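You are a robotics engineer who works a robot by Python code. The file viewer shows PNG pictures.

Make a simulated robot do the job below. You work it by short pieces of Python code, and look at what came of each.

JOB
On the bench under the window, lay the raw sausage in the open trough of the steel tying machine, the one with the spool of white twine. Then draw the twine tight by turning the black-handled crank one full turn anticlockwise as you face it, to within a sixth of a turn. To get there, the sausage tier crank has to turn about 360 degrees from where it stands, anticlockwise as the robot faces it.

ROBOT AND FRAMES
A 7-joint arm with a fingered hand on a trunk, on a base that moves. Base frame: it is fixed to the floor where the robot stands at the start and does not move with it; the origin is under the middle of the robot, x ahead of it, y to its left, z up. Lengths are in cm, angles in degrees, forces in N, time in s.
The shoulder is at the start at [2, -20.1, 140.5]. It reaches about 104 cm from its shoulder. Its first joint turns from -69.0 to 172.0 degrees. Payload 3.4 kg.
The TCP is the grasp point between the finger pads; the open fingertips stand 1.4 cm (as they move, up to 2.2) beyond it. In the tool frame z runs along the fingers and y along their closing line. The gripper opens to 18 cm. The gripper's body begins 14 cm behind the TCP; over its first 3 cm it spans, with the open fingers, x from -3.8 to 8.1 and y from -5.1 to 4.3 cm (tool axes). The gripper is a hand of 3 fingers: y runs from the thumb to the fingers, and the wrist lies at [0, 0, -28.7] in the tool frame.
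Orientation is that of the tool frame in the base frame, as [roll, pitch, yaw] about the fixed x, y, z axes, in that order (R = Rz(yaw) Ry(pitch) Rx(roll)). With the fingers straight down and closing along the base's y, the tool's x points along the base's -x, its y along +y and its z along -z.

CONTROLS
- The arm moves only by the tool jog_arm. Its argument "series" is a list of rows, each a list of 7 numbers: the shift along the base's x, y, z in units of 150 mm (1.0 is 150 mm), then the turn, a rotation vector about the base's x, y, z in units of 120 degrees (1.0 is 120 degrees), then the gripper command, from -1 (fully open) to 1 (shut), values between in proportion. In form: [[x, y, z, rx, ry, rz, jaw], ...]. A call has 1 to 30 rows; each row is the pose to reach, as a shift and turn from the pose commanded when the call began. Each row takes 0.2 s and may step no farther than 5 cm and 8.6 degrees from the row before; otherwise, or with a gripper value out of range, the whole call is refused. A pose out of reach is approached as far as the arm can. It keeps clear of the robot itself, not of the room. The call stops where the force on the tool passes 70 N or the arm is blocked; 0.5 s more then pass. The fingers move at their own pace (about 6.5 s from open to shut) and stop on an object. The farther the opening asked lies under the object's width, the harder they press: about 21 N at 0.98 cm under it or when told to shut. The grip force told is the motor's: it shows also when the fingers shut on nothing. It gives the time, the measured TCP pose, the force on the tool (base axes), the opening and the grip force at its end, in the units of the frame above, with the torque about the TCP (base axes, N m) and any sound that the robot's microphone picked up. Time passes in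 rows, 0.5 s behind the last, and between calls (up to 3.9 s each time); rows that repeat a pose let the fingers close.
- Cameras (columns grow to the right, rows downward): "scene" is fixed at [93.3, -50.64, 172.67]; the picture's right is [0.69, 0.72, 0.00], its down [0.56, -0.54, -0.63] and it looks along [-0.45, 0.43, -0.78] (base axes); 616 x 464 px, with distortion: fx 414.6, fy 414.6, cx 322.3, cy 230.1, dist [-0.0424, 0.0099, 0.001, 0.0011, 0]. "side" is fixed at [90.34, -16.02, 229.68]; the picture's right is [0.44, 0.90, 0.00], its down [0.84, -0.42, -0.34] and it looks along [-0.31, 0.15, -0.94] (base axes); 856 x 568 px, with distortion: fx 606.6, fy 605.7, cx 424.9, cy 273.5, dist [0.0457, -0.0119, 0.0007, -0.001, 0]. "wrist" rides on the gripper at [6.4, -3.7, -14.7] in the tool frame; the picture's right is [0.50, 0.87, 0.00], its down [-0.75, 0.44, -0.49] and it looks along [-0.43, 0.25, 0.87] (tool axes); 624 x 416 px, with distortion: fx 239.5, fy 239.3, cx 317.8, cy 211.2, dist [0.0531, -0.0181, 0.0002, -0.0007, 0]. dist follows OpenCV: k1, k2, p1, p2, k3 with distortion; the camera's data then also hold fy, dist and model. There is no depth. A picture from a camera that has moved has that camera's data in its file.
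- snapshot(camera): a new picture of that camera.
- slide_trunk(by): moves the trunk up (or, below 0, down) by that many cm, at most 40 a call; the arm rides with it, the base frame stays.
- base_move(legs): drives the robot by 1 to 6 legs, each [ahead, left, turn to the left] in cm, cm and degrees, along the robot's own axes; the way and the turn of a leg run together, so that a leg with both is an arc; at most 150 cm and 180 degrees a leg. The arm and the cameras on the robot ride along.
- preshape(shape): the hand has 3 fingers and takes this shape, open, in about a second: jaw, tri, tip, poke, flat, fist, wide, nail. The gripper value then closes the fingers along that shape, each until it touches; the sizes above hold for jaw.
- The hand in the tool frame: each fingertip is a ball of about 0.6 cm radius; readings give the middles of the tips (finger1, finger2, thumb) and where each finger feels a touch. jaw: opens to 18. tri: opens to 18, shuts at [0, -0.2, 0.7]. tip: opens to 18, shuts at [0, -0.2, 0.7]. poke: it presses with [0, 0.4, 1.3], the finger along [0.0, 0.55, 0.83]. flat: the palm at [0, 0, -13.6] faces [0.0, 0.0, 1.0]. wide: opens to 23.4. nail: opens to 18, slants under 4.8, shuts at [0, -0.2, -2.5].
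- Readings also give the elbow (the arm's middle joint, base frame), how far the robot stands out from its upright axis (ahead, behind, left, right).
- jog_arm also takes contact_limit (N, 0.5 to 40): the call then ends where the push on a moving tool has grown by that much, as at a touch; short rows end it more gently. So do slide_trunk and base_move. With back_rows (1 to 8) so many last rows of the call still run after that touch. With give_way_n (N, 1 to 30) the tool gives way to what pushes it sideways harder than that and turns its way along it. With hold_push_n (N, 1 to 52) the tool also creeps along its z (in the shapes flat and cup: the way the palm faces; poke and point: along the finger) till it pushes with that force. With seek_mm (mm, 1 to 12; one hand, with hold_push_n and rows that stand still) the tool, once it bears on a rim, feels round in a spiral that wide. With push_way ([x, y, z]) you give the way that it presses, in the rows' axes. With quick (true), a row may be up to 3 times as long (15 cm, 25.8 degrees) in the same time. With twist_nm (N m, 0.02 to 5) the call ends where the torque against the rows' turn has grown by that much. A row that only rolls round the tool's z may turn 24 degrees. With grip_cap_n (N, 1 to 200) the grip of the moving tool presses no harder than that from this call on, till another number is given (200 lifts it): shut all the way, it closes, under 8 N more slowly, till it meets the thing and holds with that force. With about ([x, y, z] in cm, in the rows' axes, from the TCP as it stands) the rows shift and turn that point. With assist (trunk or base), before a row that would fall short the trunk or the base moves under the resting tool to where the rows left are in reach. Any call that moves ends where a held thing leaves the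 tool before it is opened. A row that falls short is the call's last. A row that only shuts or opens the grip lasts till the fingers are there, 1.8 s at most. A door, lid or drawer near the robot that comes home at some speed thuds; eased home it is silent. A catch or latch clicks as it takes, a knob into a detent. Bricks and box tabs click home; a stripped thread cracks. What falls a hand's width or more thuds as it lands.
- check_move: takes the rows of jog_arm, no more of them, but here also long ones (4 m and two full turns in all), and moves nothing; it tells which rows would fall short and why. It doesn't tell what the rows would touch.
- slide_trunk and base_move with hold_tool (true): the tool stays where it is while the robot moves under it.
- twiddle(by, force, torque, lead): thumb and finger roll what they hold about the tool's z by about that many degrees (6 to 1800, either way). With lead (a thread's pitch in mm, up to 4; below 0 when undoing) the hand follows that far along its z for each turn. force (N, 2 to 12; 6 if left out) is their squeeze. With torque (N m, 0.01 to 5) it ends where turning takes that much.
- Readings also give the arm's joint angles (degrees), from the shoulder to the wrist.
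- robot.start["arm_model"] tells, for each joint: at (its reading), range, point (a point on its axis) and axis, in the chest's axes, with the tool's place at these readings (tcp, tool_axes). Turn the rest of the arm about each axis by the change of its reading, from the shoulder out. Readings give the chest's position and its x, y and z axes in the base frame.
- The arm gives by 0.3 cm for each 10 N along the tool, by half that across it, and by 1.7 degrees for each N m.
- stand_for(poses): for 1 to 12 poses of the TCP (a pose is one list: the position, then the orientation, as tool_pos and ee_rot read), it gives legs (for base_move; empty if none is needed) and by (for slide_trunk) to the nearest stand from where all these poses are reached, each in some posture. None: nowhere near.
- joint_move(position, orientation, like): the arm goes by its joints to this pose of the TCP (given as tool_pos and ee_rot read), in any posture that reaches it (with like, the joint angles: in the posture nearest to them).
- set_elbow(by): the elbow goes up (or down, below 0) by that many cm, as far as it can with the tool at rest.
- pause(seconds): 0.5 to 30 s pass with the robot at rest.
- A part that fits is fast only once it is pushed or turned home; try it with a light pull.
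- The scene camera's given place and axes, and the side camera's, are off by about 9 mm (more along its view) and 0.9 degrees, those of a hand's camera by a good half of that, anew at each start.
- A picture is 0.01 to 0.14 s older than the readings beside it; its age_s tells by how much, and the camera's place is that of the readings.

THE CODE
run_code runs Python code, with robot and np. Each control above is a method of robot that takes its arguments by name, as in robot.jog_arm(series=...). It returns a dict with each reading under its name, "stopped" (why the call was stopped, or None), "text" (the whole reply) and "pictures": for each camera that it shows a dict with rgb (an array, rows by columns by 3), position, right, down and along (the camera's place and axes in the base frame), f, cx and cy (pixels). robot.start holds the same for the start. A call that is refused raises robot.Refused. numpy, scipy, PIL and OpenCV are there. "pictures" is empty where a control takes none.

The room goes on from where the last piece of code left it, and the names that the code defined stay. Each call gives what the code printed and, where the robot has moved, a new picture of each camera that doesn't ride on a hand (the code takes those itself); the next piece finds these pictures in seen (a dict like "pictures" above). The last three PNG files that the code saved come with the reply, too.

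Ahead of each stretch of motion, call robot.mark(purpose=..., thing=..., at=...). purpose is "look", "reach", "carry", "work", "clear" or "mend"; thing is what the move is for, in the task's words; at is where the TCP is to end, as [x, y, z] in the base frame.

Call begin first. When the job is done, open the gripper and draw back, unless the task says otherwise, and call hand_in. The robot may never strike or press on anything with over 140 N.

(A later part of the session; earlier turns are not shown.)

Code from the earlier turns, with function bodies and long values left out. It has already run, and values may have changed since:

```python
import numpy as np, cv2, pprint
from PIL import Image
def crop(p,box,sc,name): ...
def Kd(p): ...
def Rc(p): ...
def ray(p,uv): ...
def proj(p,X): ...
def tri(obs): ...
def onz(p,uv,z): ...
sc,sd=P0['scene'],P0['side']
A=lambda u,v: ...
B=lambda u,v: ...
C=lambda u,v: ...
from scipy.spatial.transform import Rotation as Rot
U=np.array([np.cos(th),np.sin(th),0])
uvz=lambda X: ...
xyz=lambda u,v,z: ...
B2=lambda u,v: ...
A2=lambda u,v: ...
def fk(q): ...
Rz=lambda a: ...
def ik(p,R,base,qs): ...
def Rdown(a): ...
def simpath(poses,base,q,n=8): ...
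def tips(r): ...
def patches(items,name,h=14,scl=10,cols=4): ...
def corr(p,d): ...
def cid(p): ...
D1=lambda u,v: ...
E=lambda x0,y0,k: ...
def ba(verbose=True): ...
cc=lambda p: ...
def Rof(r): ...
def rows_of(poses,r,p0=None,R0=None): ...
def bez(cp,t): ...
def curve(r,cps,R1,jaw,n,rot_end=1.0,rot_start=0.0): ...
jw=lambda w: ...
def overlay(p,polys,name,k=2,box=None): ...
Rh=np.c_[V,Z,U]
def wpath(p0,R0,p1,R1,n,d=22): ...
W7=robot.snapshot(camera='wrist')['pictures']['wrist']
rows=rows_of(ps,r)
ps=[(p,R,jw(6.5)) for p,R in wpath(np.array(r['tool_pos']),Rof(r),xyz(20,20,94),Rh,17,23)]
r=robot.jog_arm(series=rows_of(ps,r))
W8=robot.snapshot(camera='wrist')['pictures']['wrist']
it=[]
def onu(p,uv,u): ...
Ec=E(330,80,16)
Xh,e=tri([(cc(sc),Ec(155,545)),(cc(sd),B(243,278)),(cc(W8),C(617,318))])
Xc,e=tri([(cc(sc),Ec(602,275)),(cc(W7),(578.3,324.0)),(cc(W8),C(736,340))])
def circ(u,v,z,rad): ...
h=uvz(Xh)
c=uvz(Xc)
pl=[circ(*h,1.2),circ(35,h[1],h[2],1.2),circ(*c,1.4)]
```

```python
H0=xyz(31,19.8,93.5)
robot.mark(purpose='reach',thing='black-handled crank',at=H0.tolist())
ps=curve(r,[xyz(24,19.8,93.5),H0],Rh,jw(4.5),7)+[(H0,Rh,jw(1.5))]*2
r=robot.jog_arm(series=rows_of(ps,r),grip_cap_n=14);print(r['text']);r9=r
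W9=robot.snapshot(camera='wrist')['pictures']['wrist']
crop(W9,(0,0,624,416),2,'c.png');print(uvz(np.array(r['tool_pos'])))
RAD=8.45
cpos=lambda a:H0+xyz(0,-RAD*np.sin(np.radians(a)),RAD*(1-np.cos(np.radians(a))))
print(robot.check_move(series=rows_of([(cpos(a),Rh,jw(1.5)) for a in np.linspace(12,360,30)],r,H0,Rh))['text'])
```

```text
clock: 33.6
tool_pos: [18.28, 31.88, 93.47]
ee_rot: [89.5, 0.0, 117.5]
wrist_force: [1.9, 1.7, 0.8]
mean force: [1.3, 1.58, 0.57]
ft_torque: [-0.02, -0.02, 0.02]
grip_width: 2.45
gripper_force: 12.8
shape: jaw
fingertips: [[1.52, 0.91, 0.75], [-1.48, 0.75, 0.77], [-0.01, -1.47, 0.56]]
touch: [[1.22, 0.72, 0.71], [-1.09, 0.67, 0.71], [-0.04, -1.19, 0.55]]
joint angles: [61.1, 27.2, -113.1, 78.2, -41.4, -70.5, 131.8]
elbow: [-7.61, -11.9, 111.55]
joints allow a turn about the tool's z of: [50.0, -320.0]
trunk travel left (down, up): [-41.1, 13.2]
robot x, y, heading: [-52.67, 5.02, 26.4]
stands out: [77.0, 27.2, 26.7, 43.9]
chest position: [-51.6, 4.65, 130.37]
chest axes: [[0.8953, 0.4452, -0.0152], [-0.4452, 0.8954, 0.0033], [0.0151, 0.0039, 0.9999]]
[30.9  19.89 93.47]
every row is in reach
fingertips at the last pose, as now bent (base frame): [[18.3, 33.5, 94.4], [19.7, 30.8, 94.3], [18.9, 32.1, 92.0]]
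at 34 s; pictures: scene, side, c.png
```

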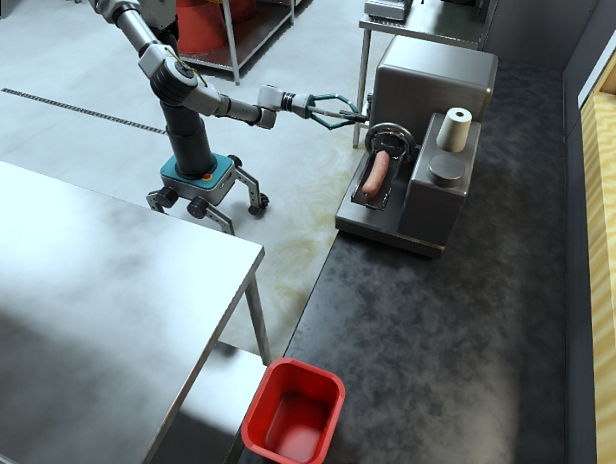

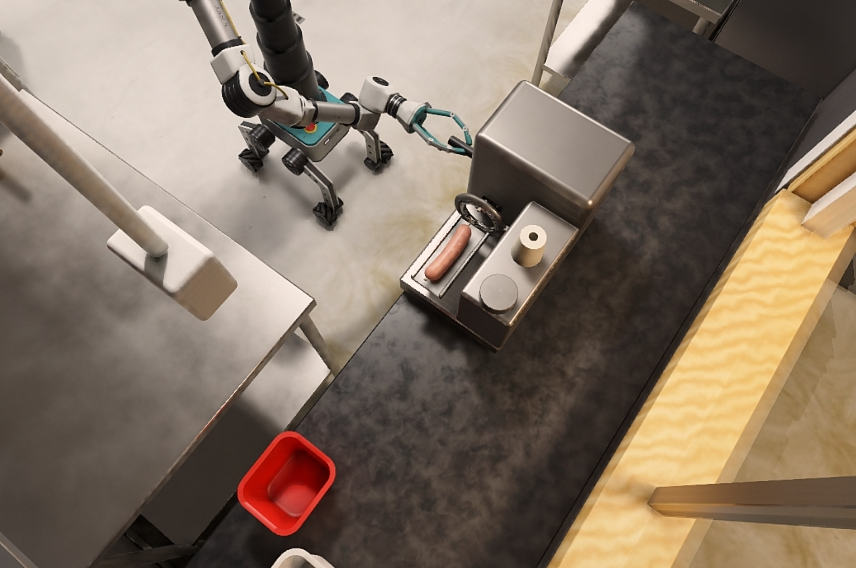

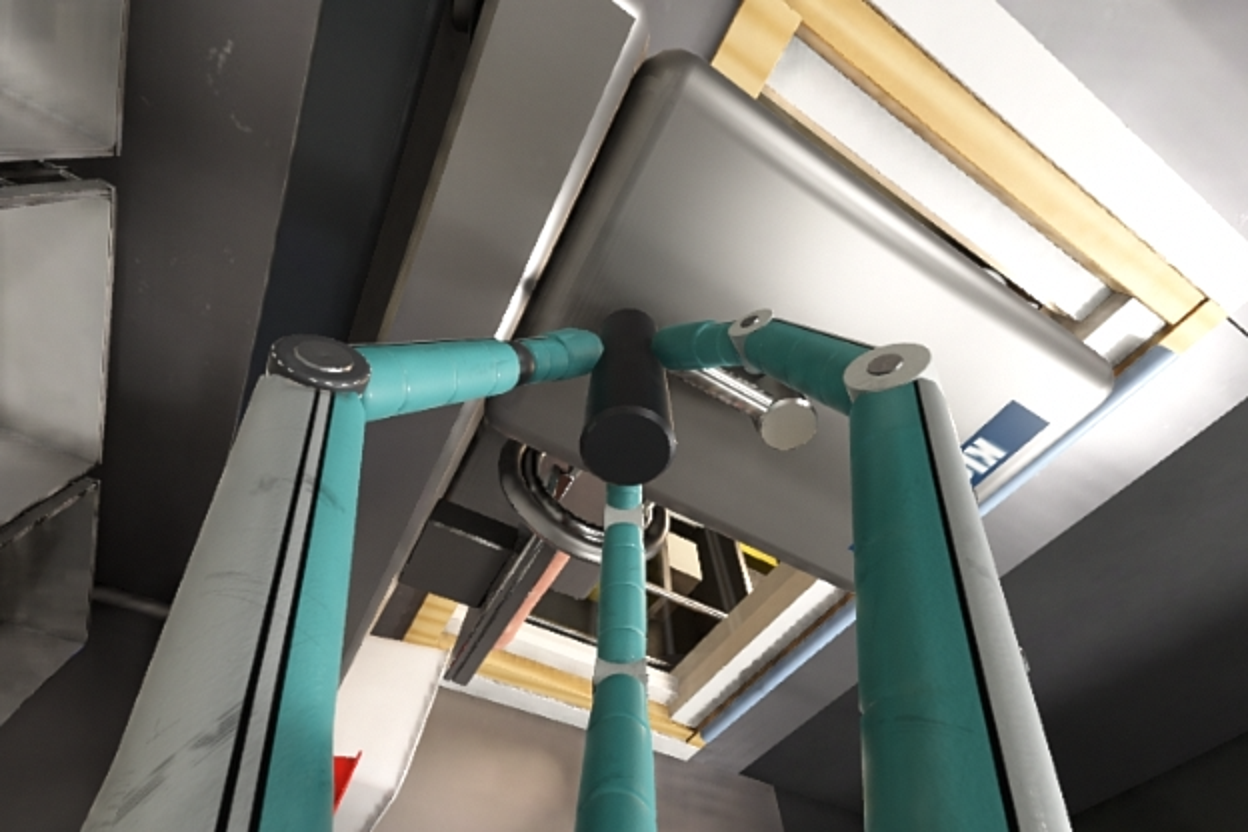

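```python
Xc,e=tri([(cc(sc),Ec(602,275)),(cc(W7),(578.3,324.0)),(cc(W9),C(788,423))]);print('hub',uvz(Xc),e, 'handle',onu(W9,C(627,446),26.86))
robot.mark(purpose='work',thing='black-handled crank',at=H0.tolist())
angs=[4,12,22,33,45,57,69,80,90]
r=robot.jog_arm(series=rows_of([(cpos(a),Rh,jw(1.5)) for a in angs],r,H0,Rh));print(r['text']);r10=r
print(uvz(np.array(r['tool_pos'])),uvz(cpos(90)),uvz(np.array(r['wrist_force'])))
W10=robot.snapshot(camera='wrist')['pictures']['wrist']
crop(W10,(0,0,624,416),2,'c.png')
```

```text
hub [ 35.22  19.76 101.91] [0.09, 0.04, 0.09] handle [26.86 19.7  93.51]
clock: 35.9
tool_pos: [22.05, 24.15, 101.58]
ee_rot: [89.6, 0.0, 117.5]
wrist_force: [-0.1, -2.3, -1.6]
ft_torque: [-0.02, 0.03, -0.02]
grip_width: 1.59
gripper_force: 0.0
shape: jaw
fingertips: [[1.88, 0.88, 0.93], [-1.54, 0.55, 0.78], [0.01, -1.38, 0.81]]
touch: [[1.4, 0.67, 0.91], [-1.11, 0.48, 0.81], [0.01, -0.85, 0.82]]
joint angles: [68.3, 42.0, -111.9, 92.8, -40.7, -66.0, 128.6]
elbow: [-5.81, -20.73, 117.58]
joints allow a turn about the tool's z of: [200.0, -320.0]
trunk travel left (down, up): [-41.1, 13.2]
robot x, y, heading: [-52.67, 5.0, 26.4]
stands out: [77.3, 27.2, 26.7, 52.4]
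chest position: [-51.48, 4.7, 130.5]
chest axes: [[0.8954, 0.445, -0.015], [-0.445, 0.8955, 0.0041], [0.0153, 0.003, 0.9999]]
stopped in row 9: the held thing left the tool; the commanded pose is now the measured one
[ 30.69  11.29 101.58] [ 31.    11.35 101.95] [-1.15 -2.   -1.6 ]
at 36 s; pictures: scene, side, c.png
```

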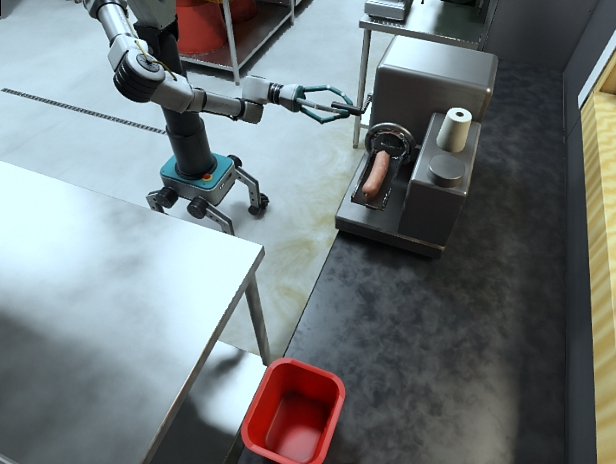

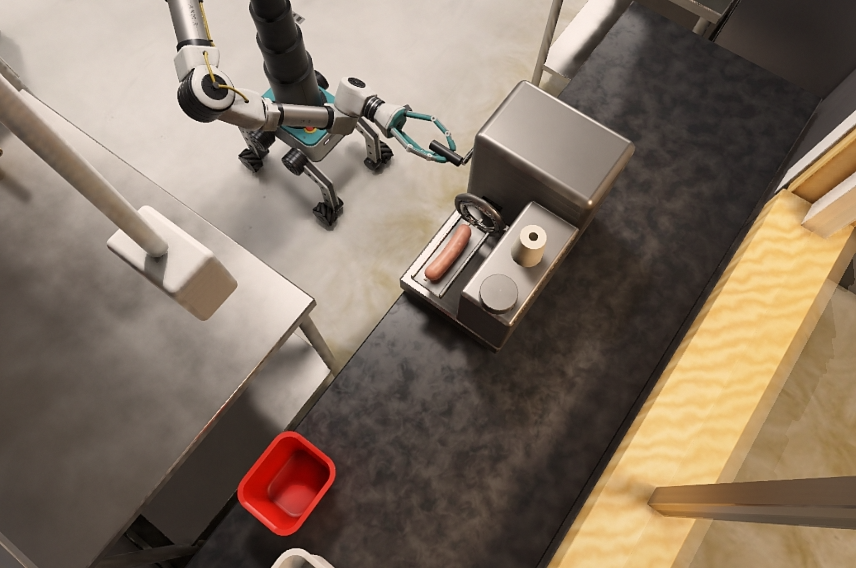

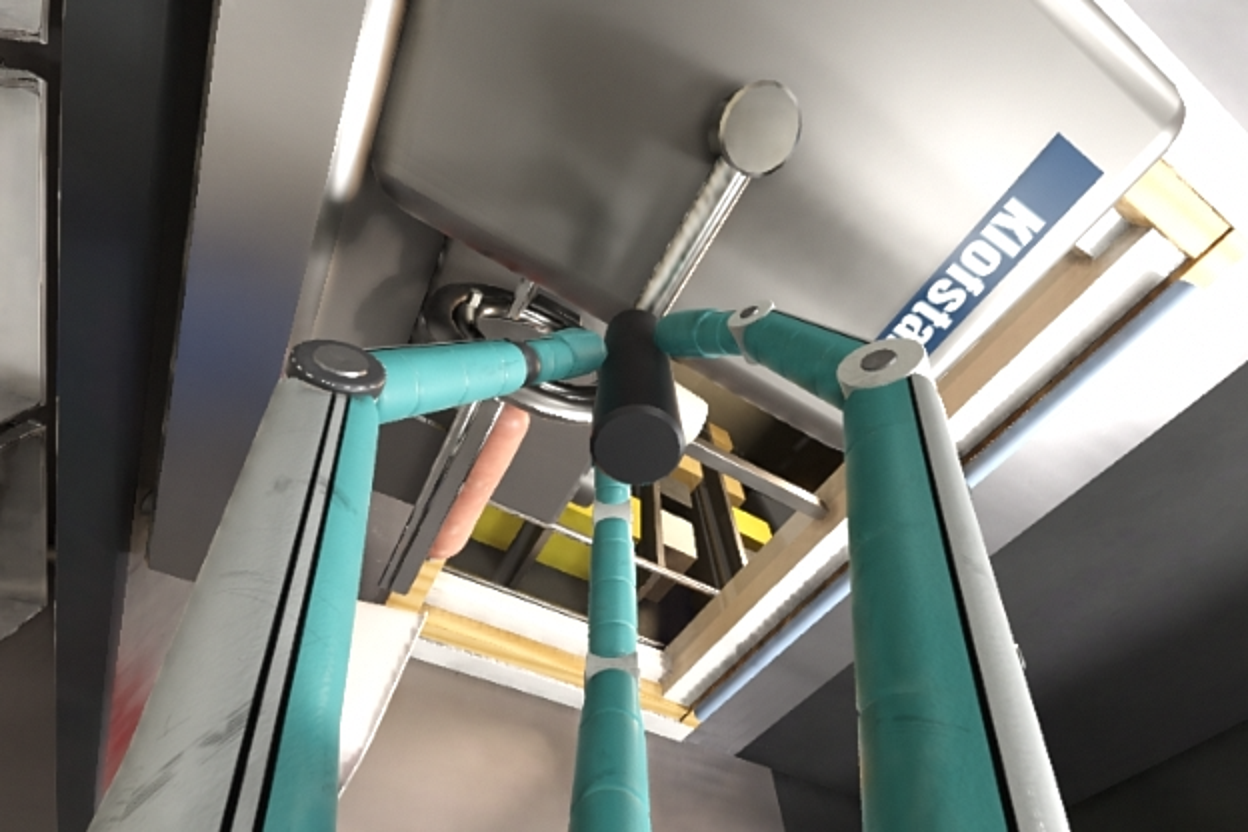

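```python
hh=onu(W10,C(637,444),26.86);print(hh,np.degrees(np.arctan2(19.77-hh[1],101.93-hh[2])),np.hypot(19.77-hh[1],101.93-hh[2]),onu(W10,C(760,128),35.22))
cR=lambda a:Rot.from_rotvec(-U*np.radians(a-88)).as_matrix()@Rh
print(robot.check_move(series=rows_of([(cpos(a),cR(a),1) for a in np.linspace(97,359,30)],r))['text'])
print(robot.snapshot(camera='wrist')['text'])
```

```text
[ 26.86  11.29 101.97] 90.3000880925472 8.47727283627685 [ 35.22  19.8  101.94]
would fall short: row 20, 21, 22, 23, 24, 25, 26, 27, 28, 29, 30 (row 20: joint 2, 7 at its end (1 is at the shoulder); short by 0.2 cm and 69.0 degrees; another posture of the arm reaches the last pose; with assist the robot looks for a place from which the rows are in reach)
fingertips at the last pose, as now bent (base frame): [[19.7, 31.8, 95.5], [19.4, 32.0, 92.0], [18.5, 33.7, 93.6]]
taken
at 36 s; pictures: scene, side
```

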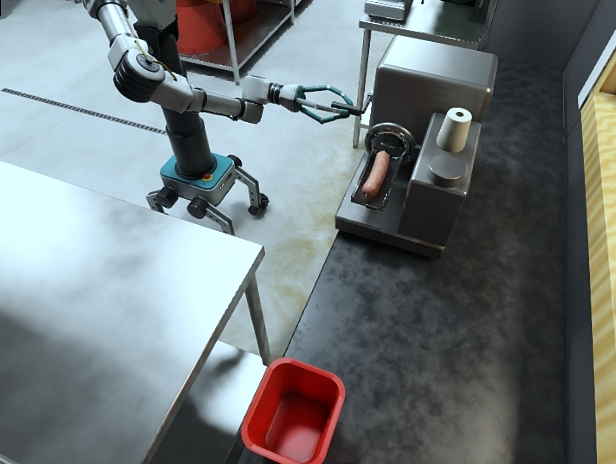

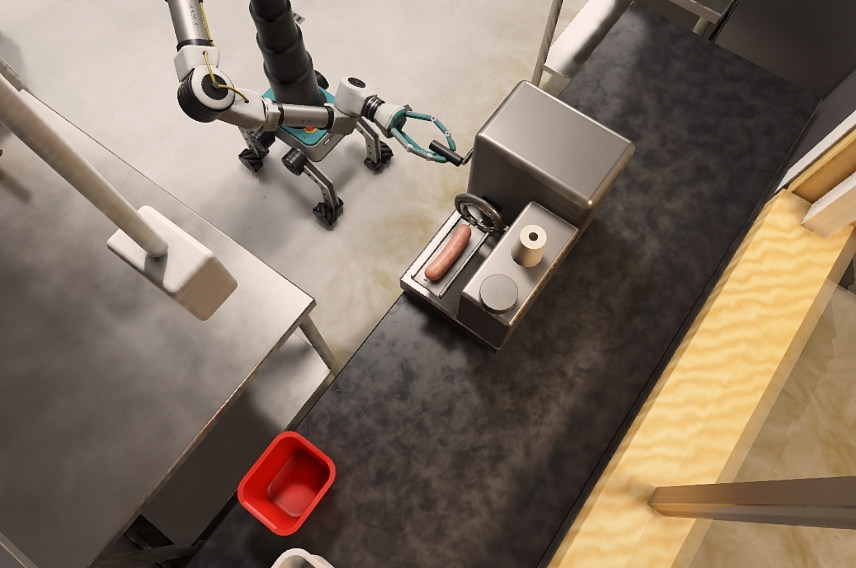

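```python
p0=np.array(r['tool_pos'])
t=robot.check_move(series=[[*((cpos(a)-p0)/15).tolist(),*(-U*(a-88)/120).tolist(),1.] for a in np.linspace(97,359,30)])['text'];print(t)
if t.startswith('every row'):
    robot.mark(purpose='work',thing='black-handled crank',at=H0.tolist())
    angs=[89,93,99]+list(np.linspace(107,225,15))
    r=robot.jog_arm(series=rows_of([(cpos(a),cR(a),1) for a in angs],r),grip_cap_n=12);print(r['text']);r11=r
    print(uvz(np.array(r['tool_pos'])),uvz(cpos(225)),uvz(np.array(r['wrist_force'])))
    W11=robot.snapshot(camera='wrist')['pictures']['wrist']
    crop(W11,(0,0,624,416),2,'c.png')
```

```text
every row is in reach
fingertips at the last pose, as now bent (base frame): [[19.7, 31.7, 95.5], [19.4, 32.0, 92.0], [18.5, 33.7, 93.6]]
clock: 40.1
tool_pos: [15.55, 37.1, 108.18]
ee_rot: [-89.8, 43.5, -62.6]
wrist_force: [-2.3, -4.8, 1.8]
ft_torque: [0.01, -0.02, -0.02]
grip_width: 1.9
gripper_force: 11.8
shape: jaw
fingertips: [[1.59, 0.63, 0.77], [-1.58, 0.33, 0.74], [-0.02, -1.52, 0.64]]
touch: [[1.24, 0.49, 0.74], [-1.21, 0.17, 0.72], [-0.02, -1.27, 0.74]]
joint angles: [83.6, 22.9, -124.5, 96.3, -19.5, -81.1, -10.4]
elbow: [-3.7, -7.32, 124.21]
joints allow a turn about the tool's z of: [280.0, -180.0]
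trunk travel left (down, up): [-41.1, 13.2]
robot x, y, heading: [-52.68, 5.02, 26.4]
stands out: [77.1, 27.2, 26.7, 41.3]
chest position: [-51.79, 4.47, 130.49]
chest axes: [[0.8953, 0.4452, -0.0137], [-0.4452, 0.8954, 0.0038], [0.014, 0.0027, 0.9999]]
[ 30.88  25.78 108.18] [ 31.    25.78 107.93] [-4.25 -3.2   1.8 ]
at 40 s; pictures: scene, side, c.png
```

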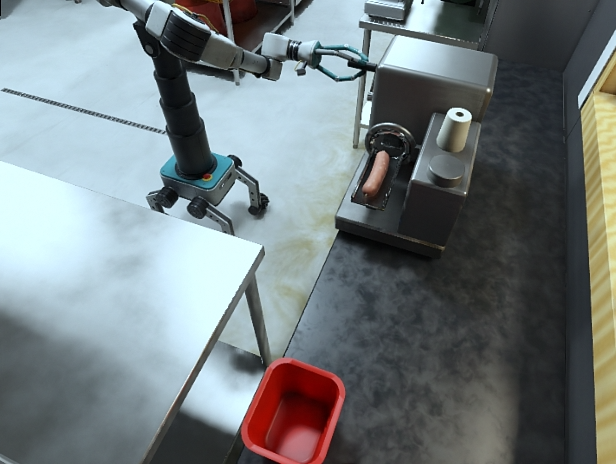

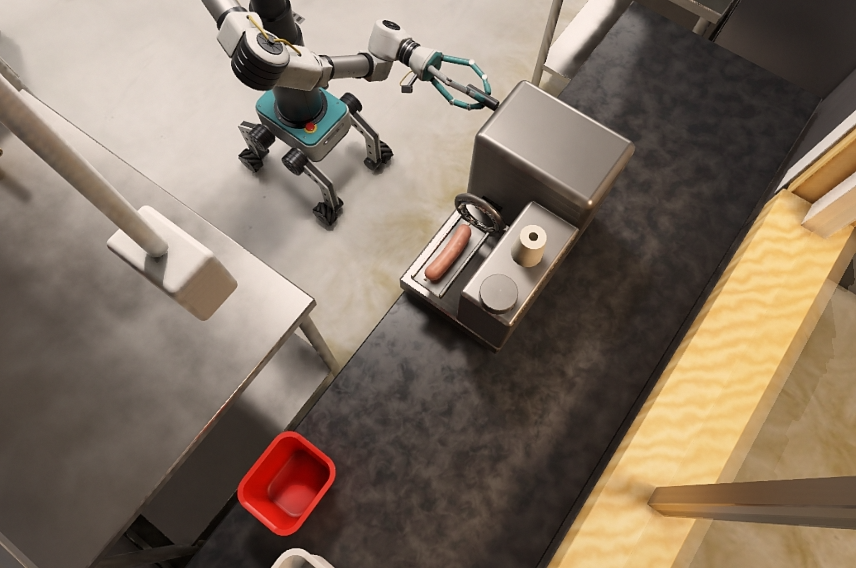

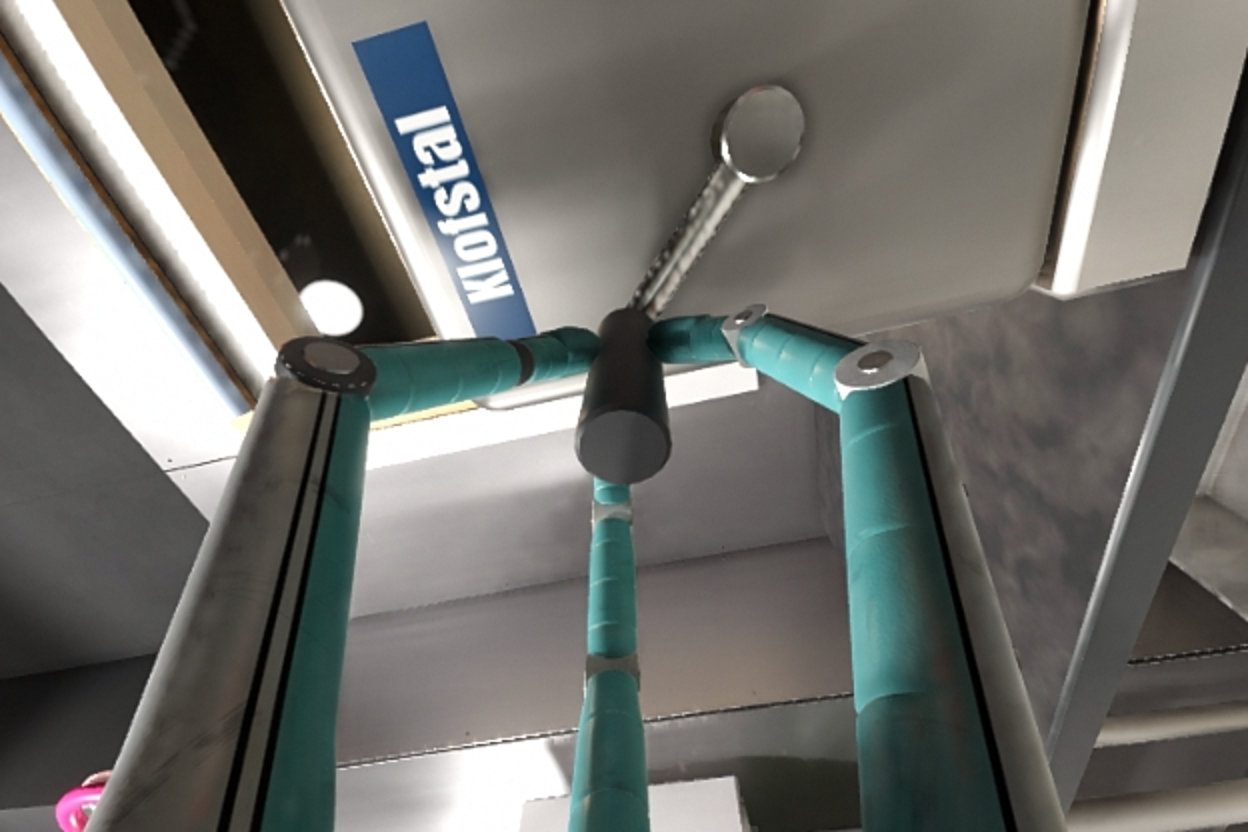

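```python
angs=[230]+list(np.linspace(238,352,15))+[358,361]
rows=rows_of([(cpos(a),cR(a),1) for a in angs],r,cpos(225),cR(225))
t=robot.check_move(series=rows)['text'];print(t)
if t.startswith('every row'):
    r=robot.jog_arm(series=rows);print(r['text']);r12=r
    print(uvz(np.array(r['tool_pos'])),uvz(cpos(361)),uvz(np.array(r['wrist_force'])))
    W12=robot.snapshot(camera='wrist')['pictures']['wrist']
    crop(W12,(0,0,624,416),2,'c.png')
```

```text
every row is in reach
fingertips at the last pose, as now bent (base frame): [[19.5, 31.7, 95.2], [19.4, 31.7, 92.0], [18.5, 33.6, 93.5]]
clock: 44.2
tool_pos: [18.3, 32.1, 93.46]
ee_rot: [93.6, -87.4, 114.1]
wrist_force: [-3.6, 2.2, -1.9]
ft_torque: [0.0, -0.02, 0.06]
grip_width: 1.91
gripper_force: 11.8
shape: jaw
fingertips: [[1.59, 0.63, 0.77], [-1.66, 0.27, 0.69], [-0.02, -1.52, 0.64]]
touch: [[1.28, 0.39, 0.79], [-1.18, 0.12, 0.77], [-0.04, -1.3, 0.73]]
joint angles: [67.9, 25.3, -123.8, 79.6, -35.0, -74.1, -135.7]
elbow: [-6.48, -10.57, 114.84]
joints allow a turn about the tool's z of: [340.0, -50.0]
trunk travel left (down, up): [-41.1, 13.2]
robot x, y, heading: [-52.67, 5.02, 26.4]
stands out: [77.2, 27.3, 26.7, 43.0]
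chest position: [-51.74, 4.86, 130.51]
chest axes: [[0.8953, 0.4452, -0.0149], [-0.4452, 0.8954, 0.002], [0.0142, 0.0049, 0.9999]]
[31.02 20.08 93.46] [31.   19.65 93.5 ] [-2.18  3.61 -1.9 ]
at 44 s; pictures: scene, side, c.png
```

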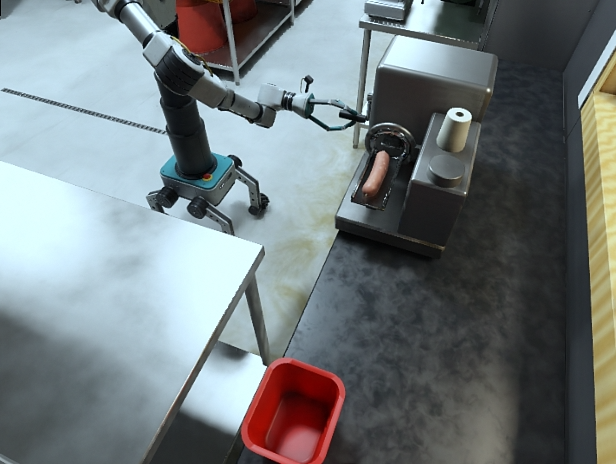

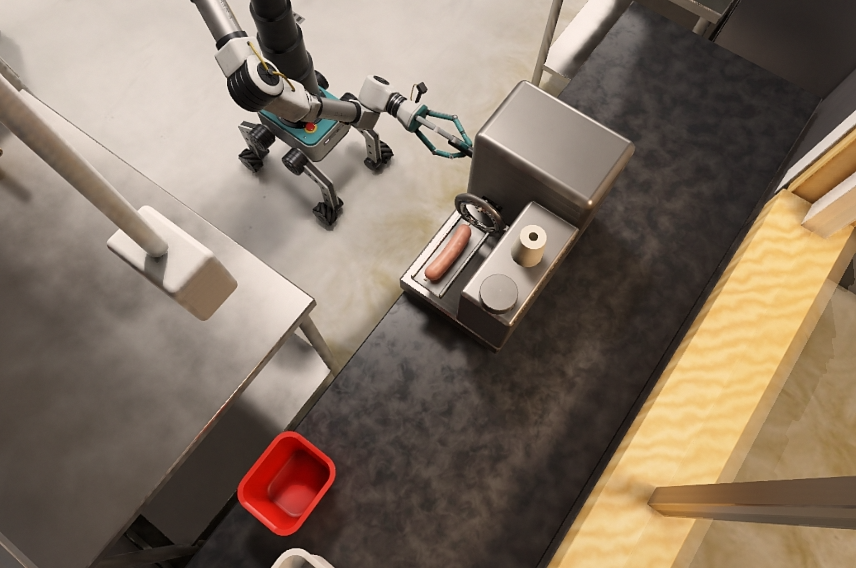

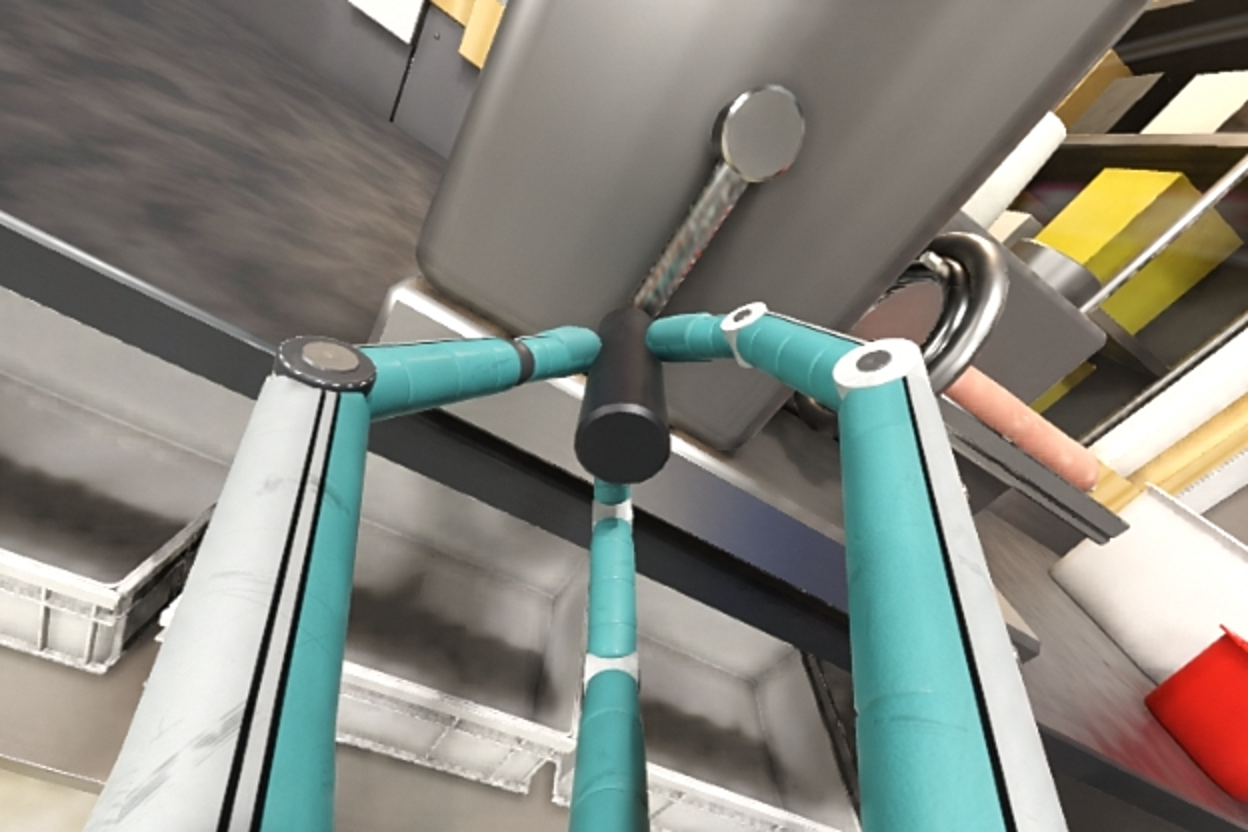

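```python
p0=np.array(r['tool_pos']);R0=Rof(r);BK=p0-15*U
robot.mark(purpose='clear',thing='black-handled crank',at=BK.tolist())
ps=[(p0,R0,jw(4.5))]+curve(r,[BK],R0,jw(10),9)
r=robot.jog_arm(series=rows_of(ps,r));print(r['text'])
W13=robot.snapshot(camera='wrist')['pictures']['wrist']
overlay(W13,[circ(26.86,19.76,93.5,1.25),circ(35.22,19.78,101.92,1.4)],'c.png')
f=robot.snapshot(camera='side')['pictures']['side'];g=robot.snapshot(camera='scene')['pictures']['scene']
Image.fromarray(cv2.resize(np.hstack([sd['rgb'][70:360,390:650],f['rgb'][70:360,390:650]]),None,fx=2.5,fy=2.5,interpolation=cv2.INTER_CUBIC)).save('a.png')
Image.fromarray(cv2.resize(np.hstack([sc['rgb'][20:280,320:520],g['rgb'][20:280,320:520]]),None,fx=3,fy=3,interpolation=cv2.INTER_CUBIC)).save('b.png')
```

```text
clock: 49.3
tool_pos: [5.16, 24.99, 93.7]
ee_rot: [92.3, -87.2, 115.3]
wrist_force: [-0.4, -1.3, -0.6]
ft_torque: [0.02, 0.0, -0.01]
grip_width: 9.98
gripper_force: 0.0
shape: jaw
fingertips: [[4.78, 2.77, 0.75], [-4.82, 2.77, 0.82], [0.03, -5.59, 0.71]]
joint angles: [62.6, 32.1, -126.4, 101.7, -42.0, -92.3, -144.1]
elbow: [-7.23, -15.54, 112.78]
joints allow a turn about the tool's z of: [340.0, -40.0]
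trunk travel left (down, up): [-41.1, 13.2]
robot x, y, heading: [-52.68, 5.02, 26.4]
stands out: [62.4, 27.2, 26.7, 47.1]
chest position: [-51.61, 4.73, 130.49]
chest axes: [[0.8953, 0.4452, -0.0143], [-0.4452, 0.8954, 0.0035], [0.0144, 0.0032, 0.9999]]
at 49 s; pictures: scene, side, c.png, a.png, b.png
```

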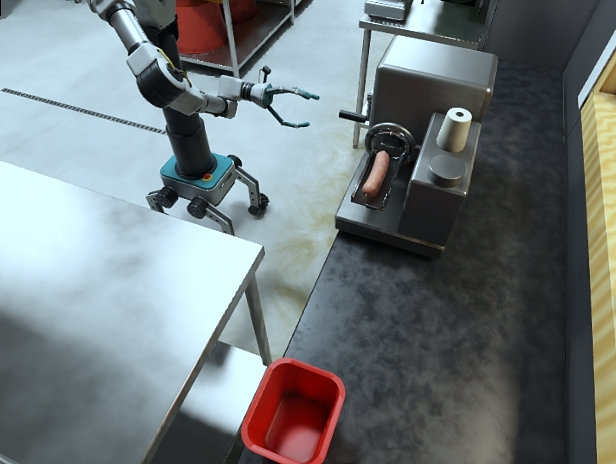

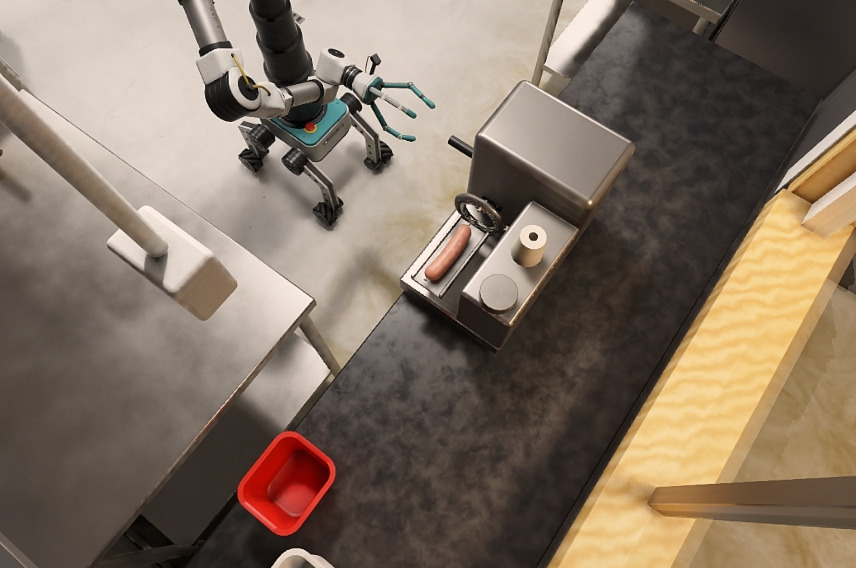

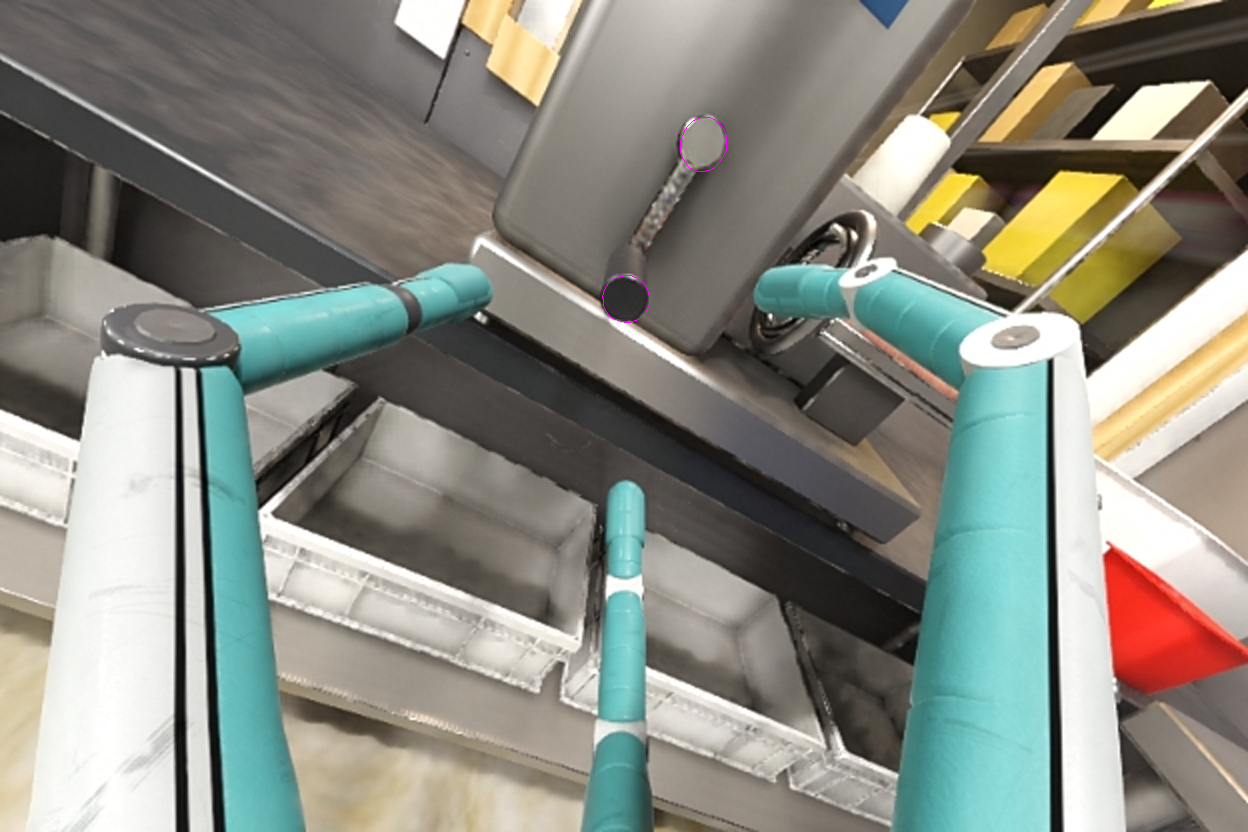

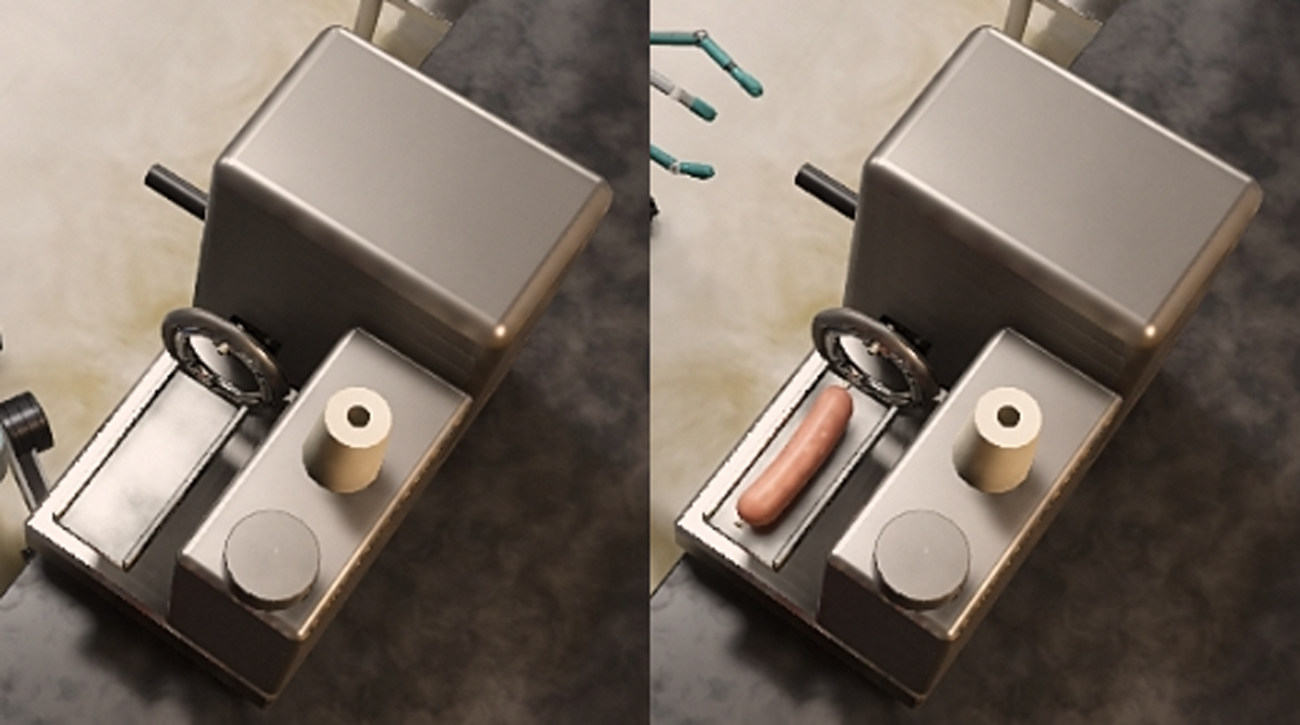

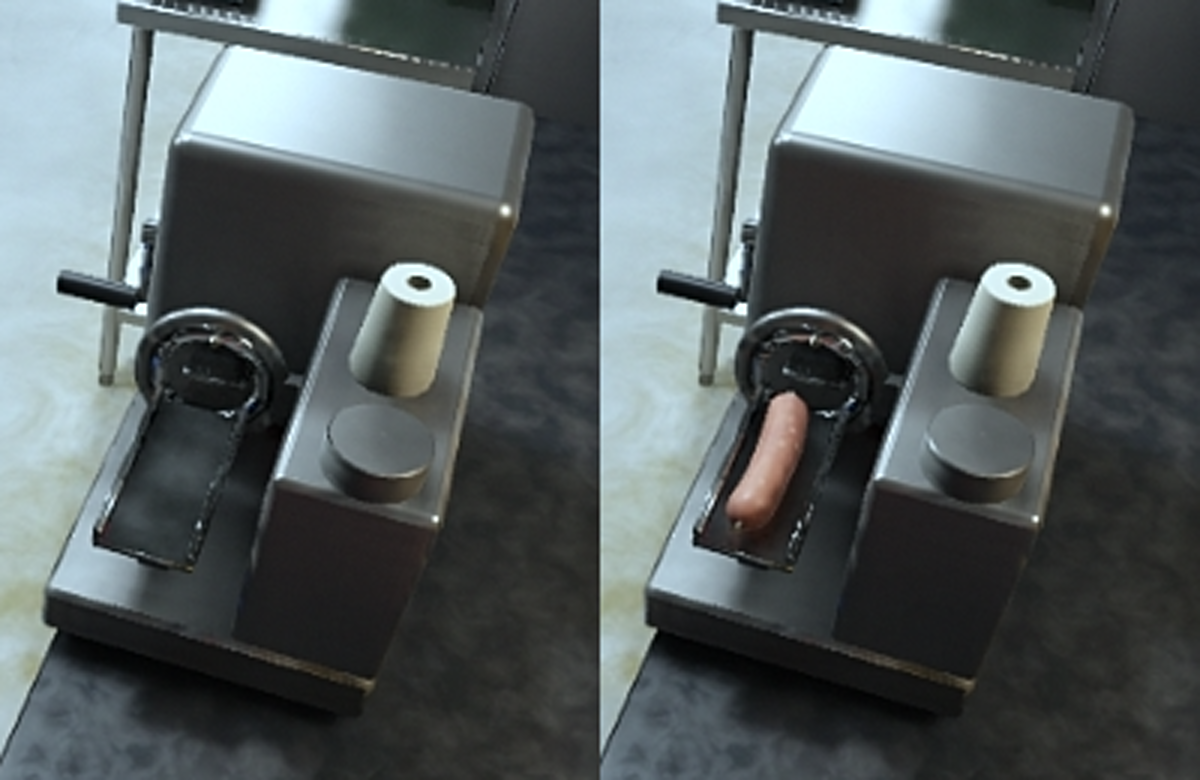

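Request:
hand_in()

```text
Handed in.
```

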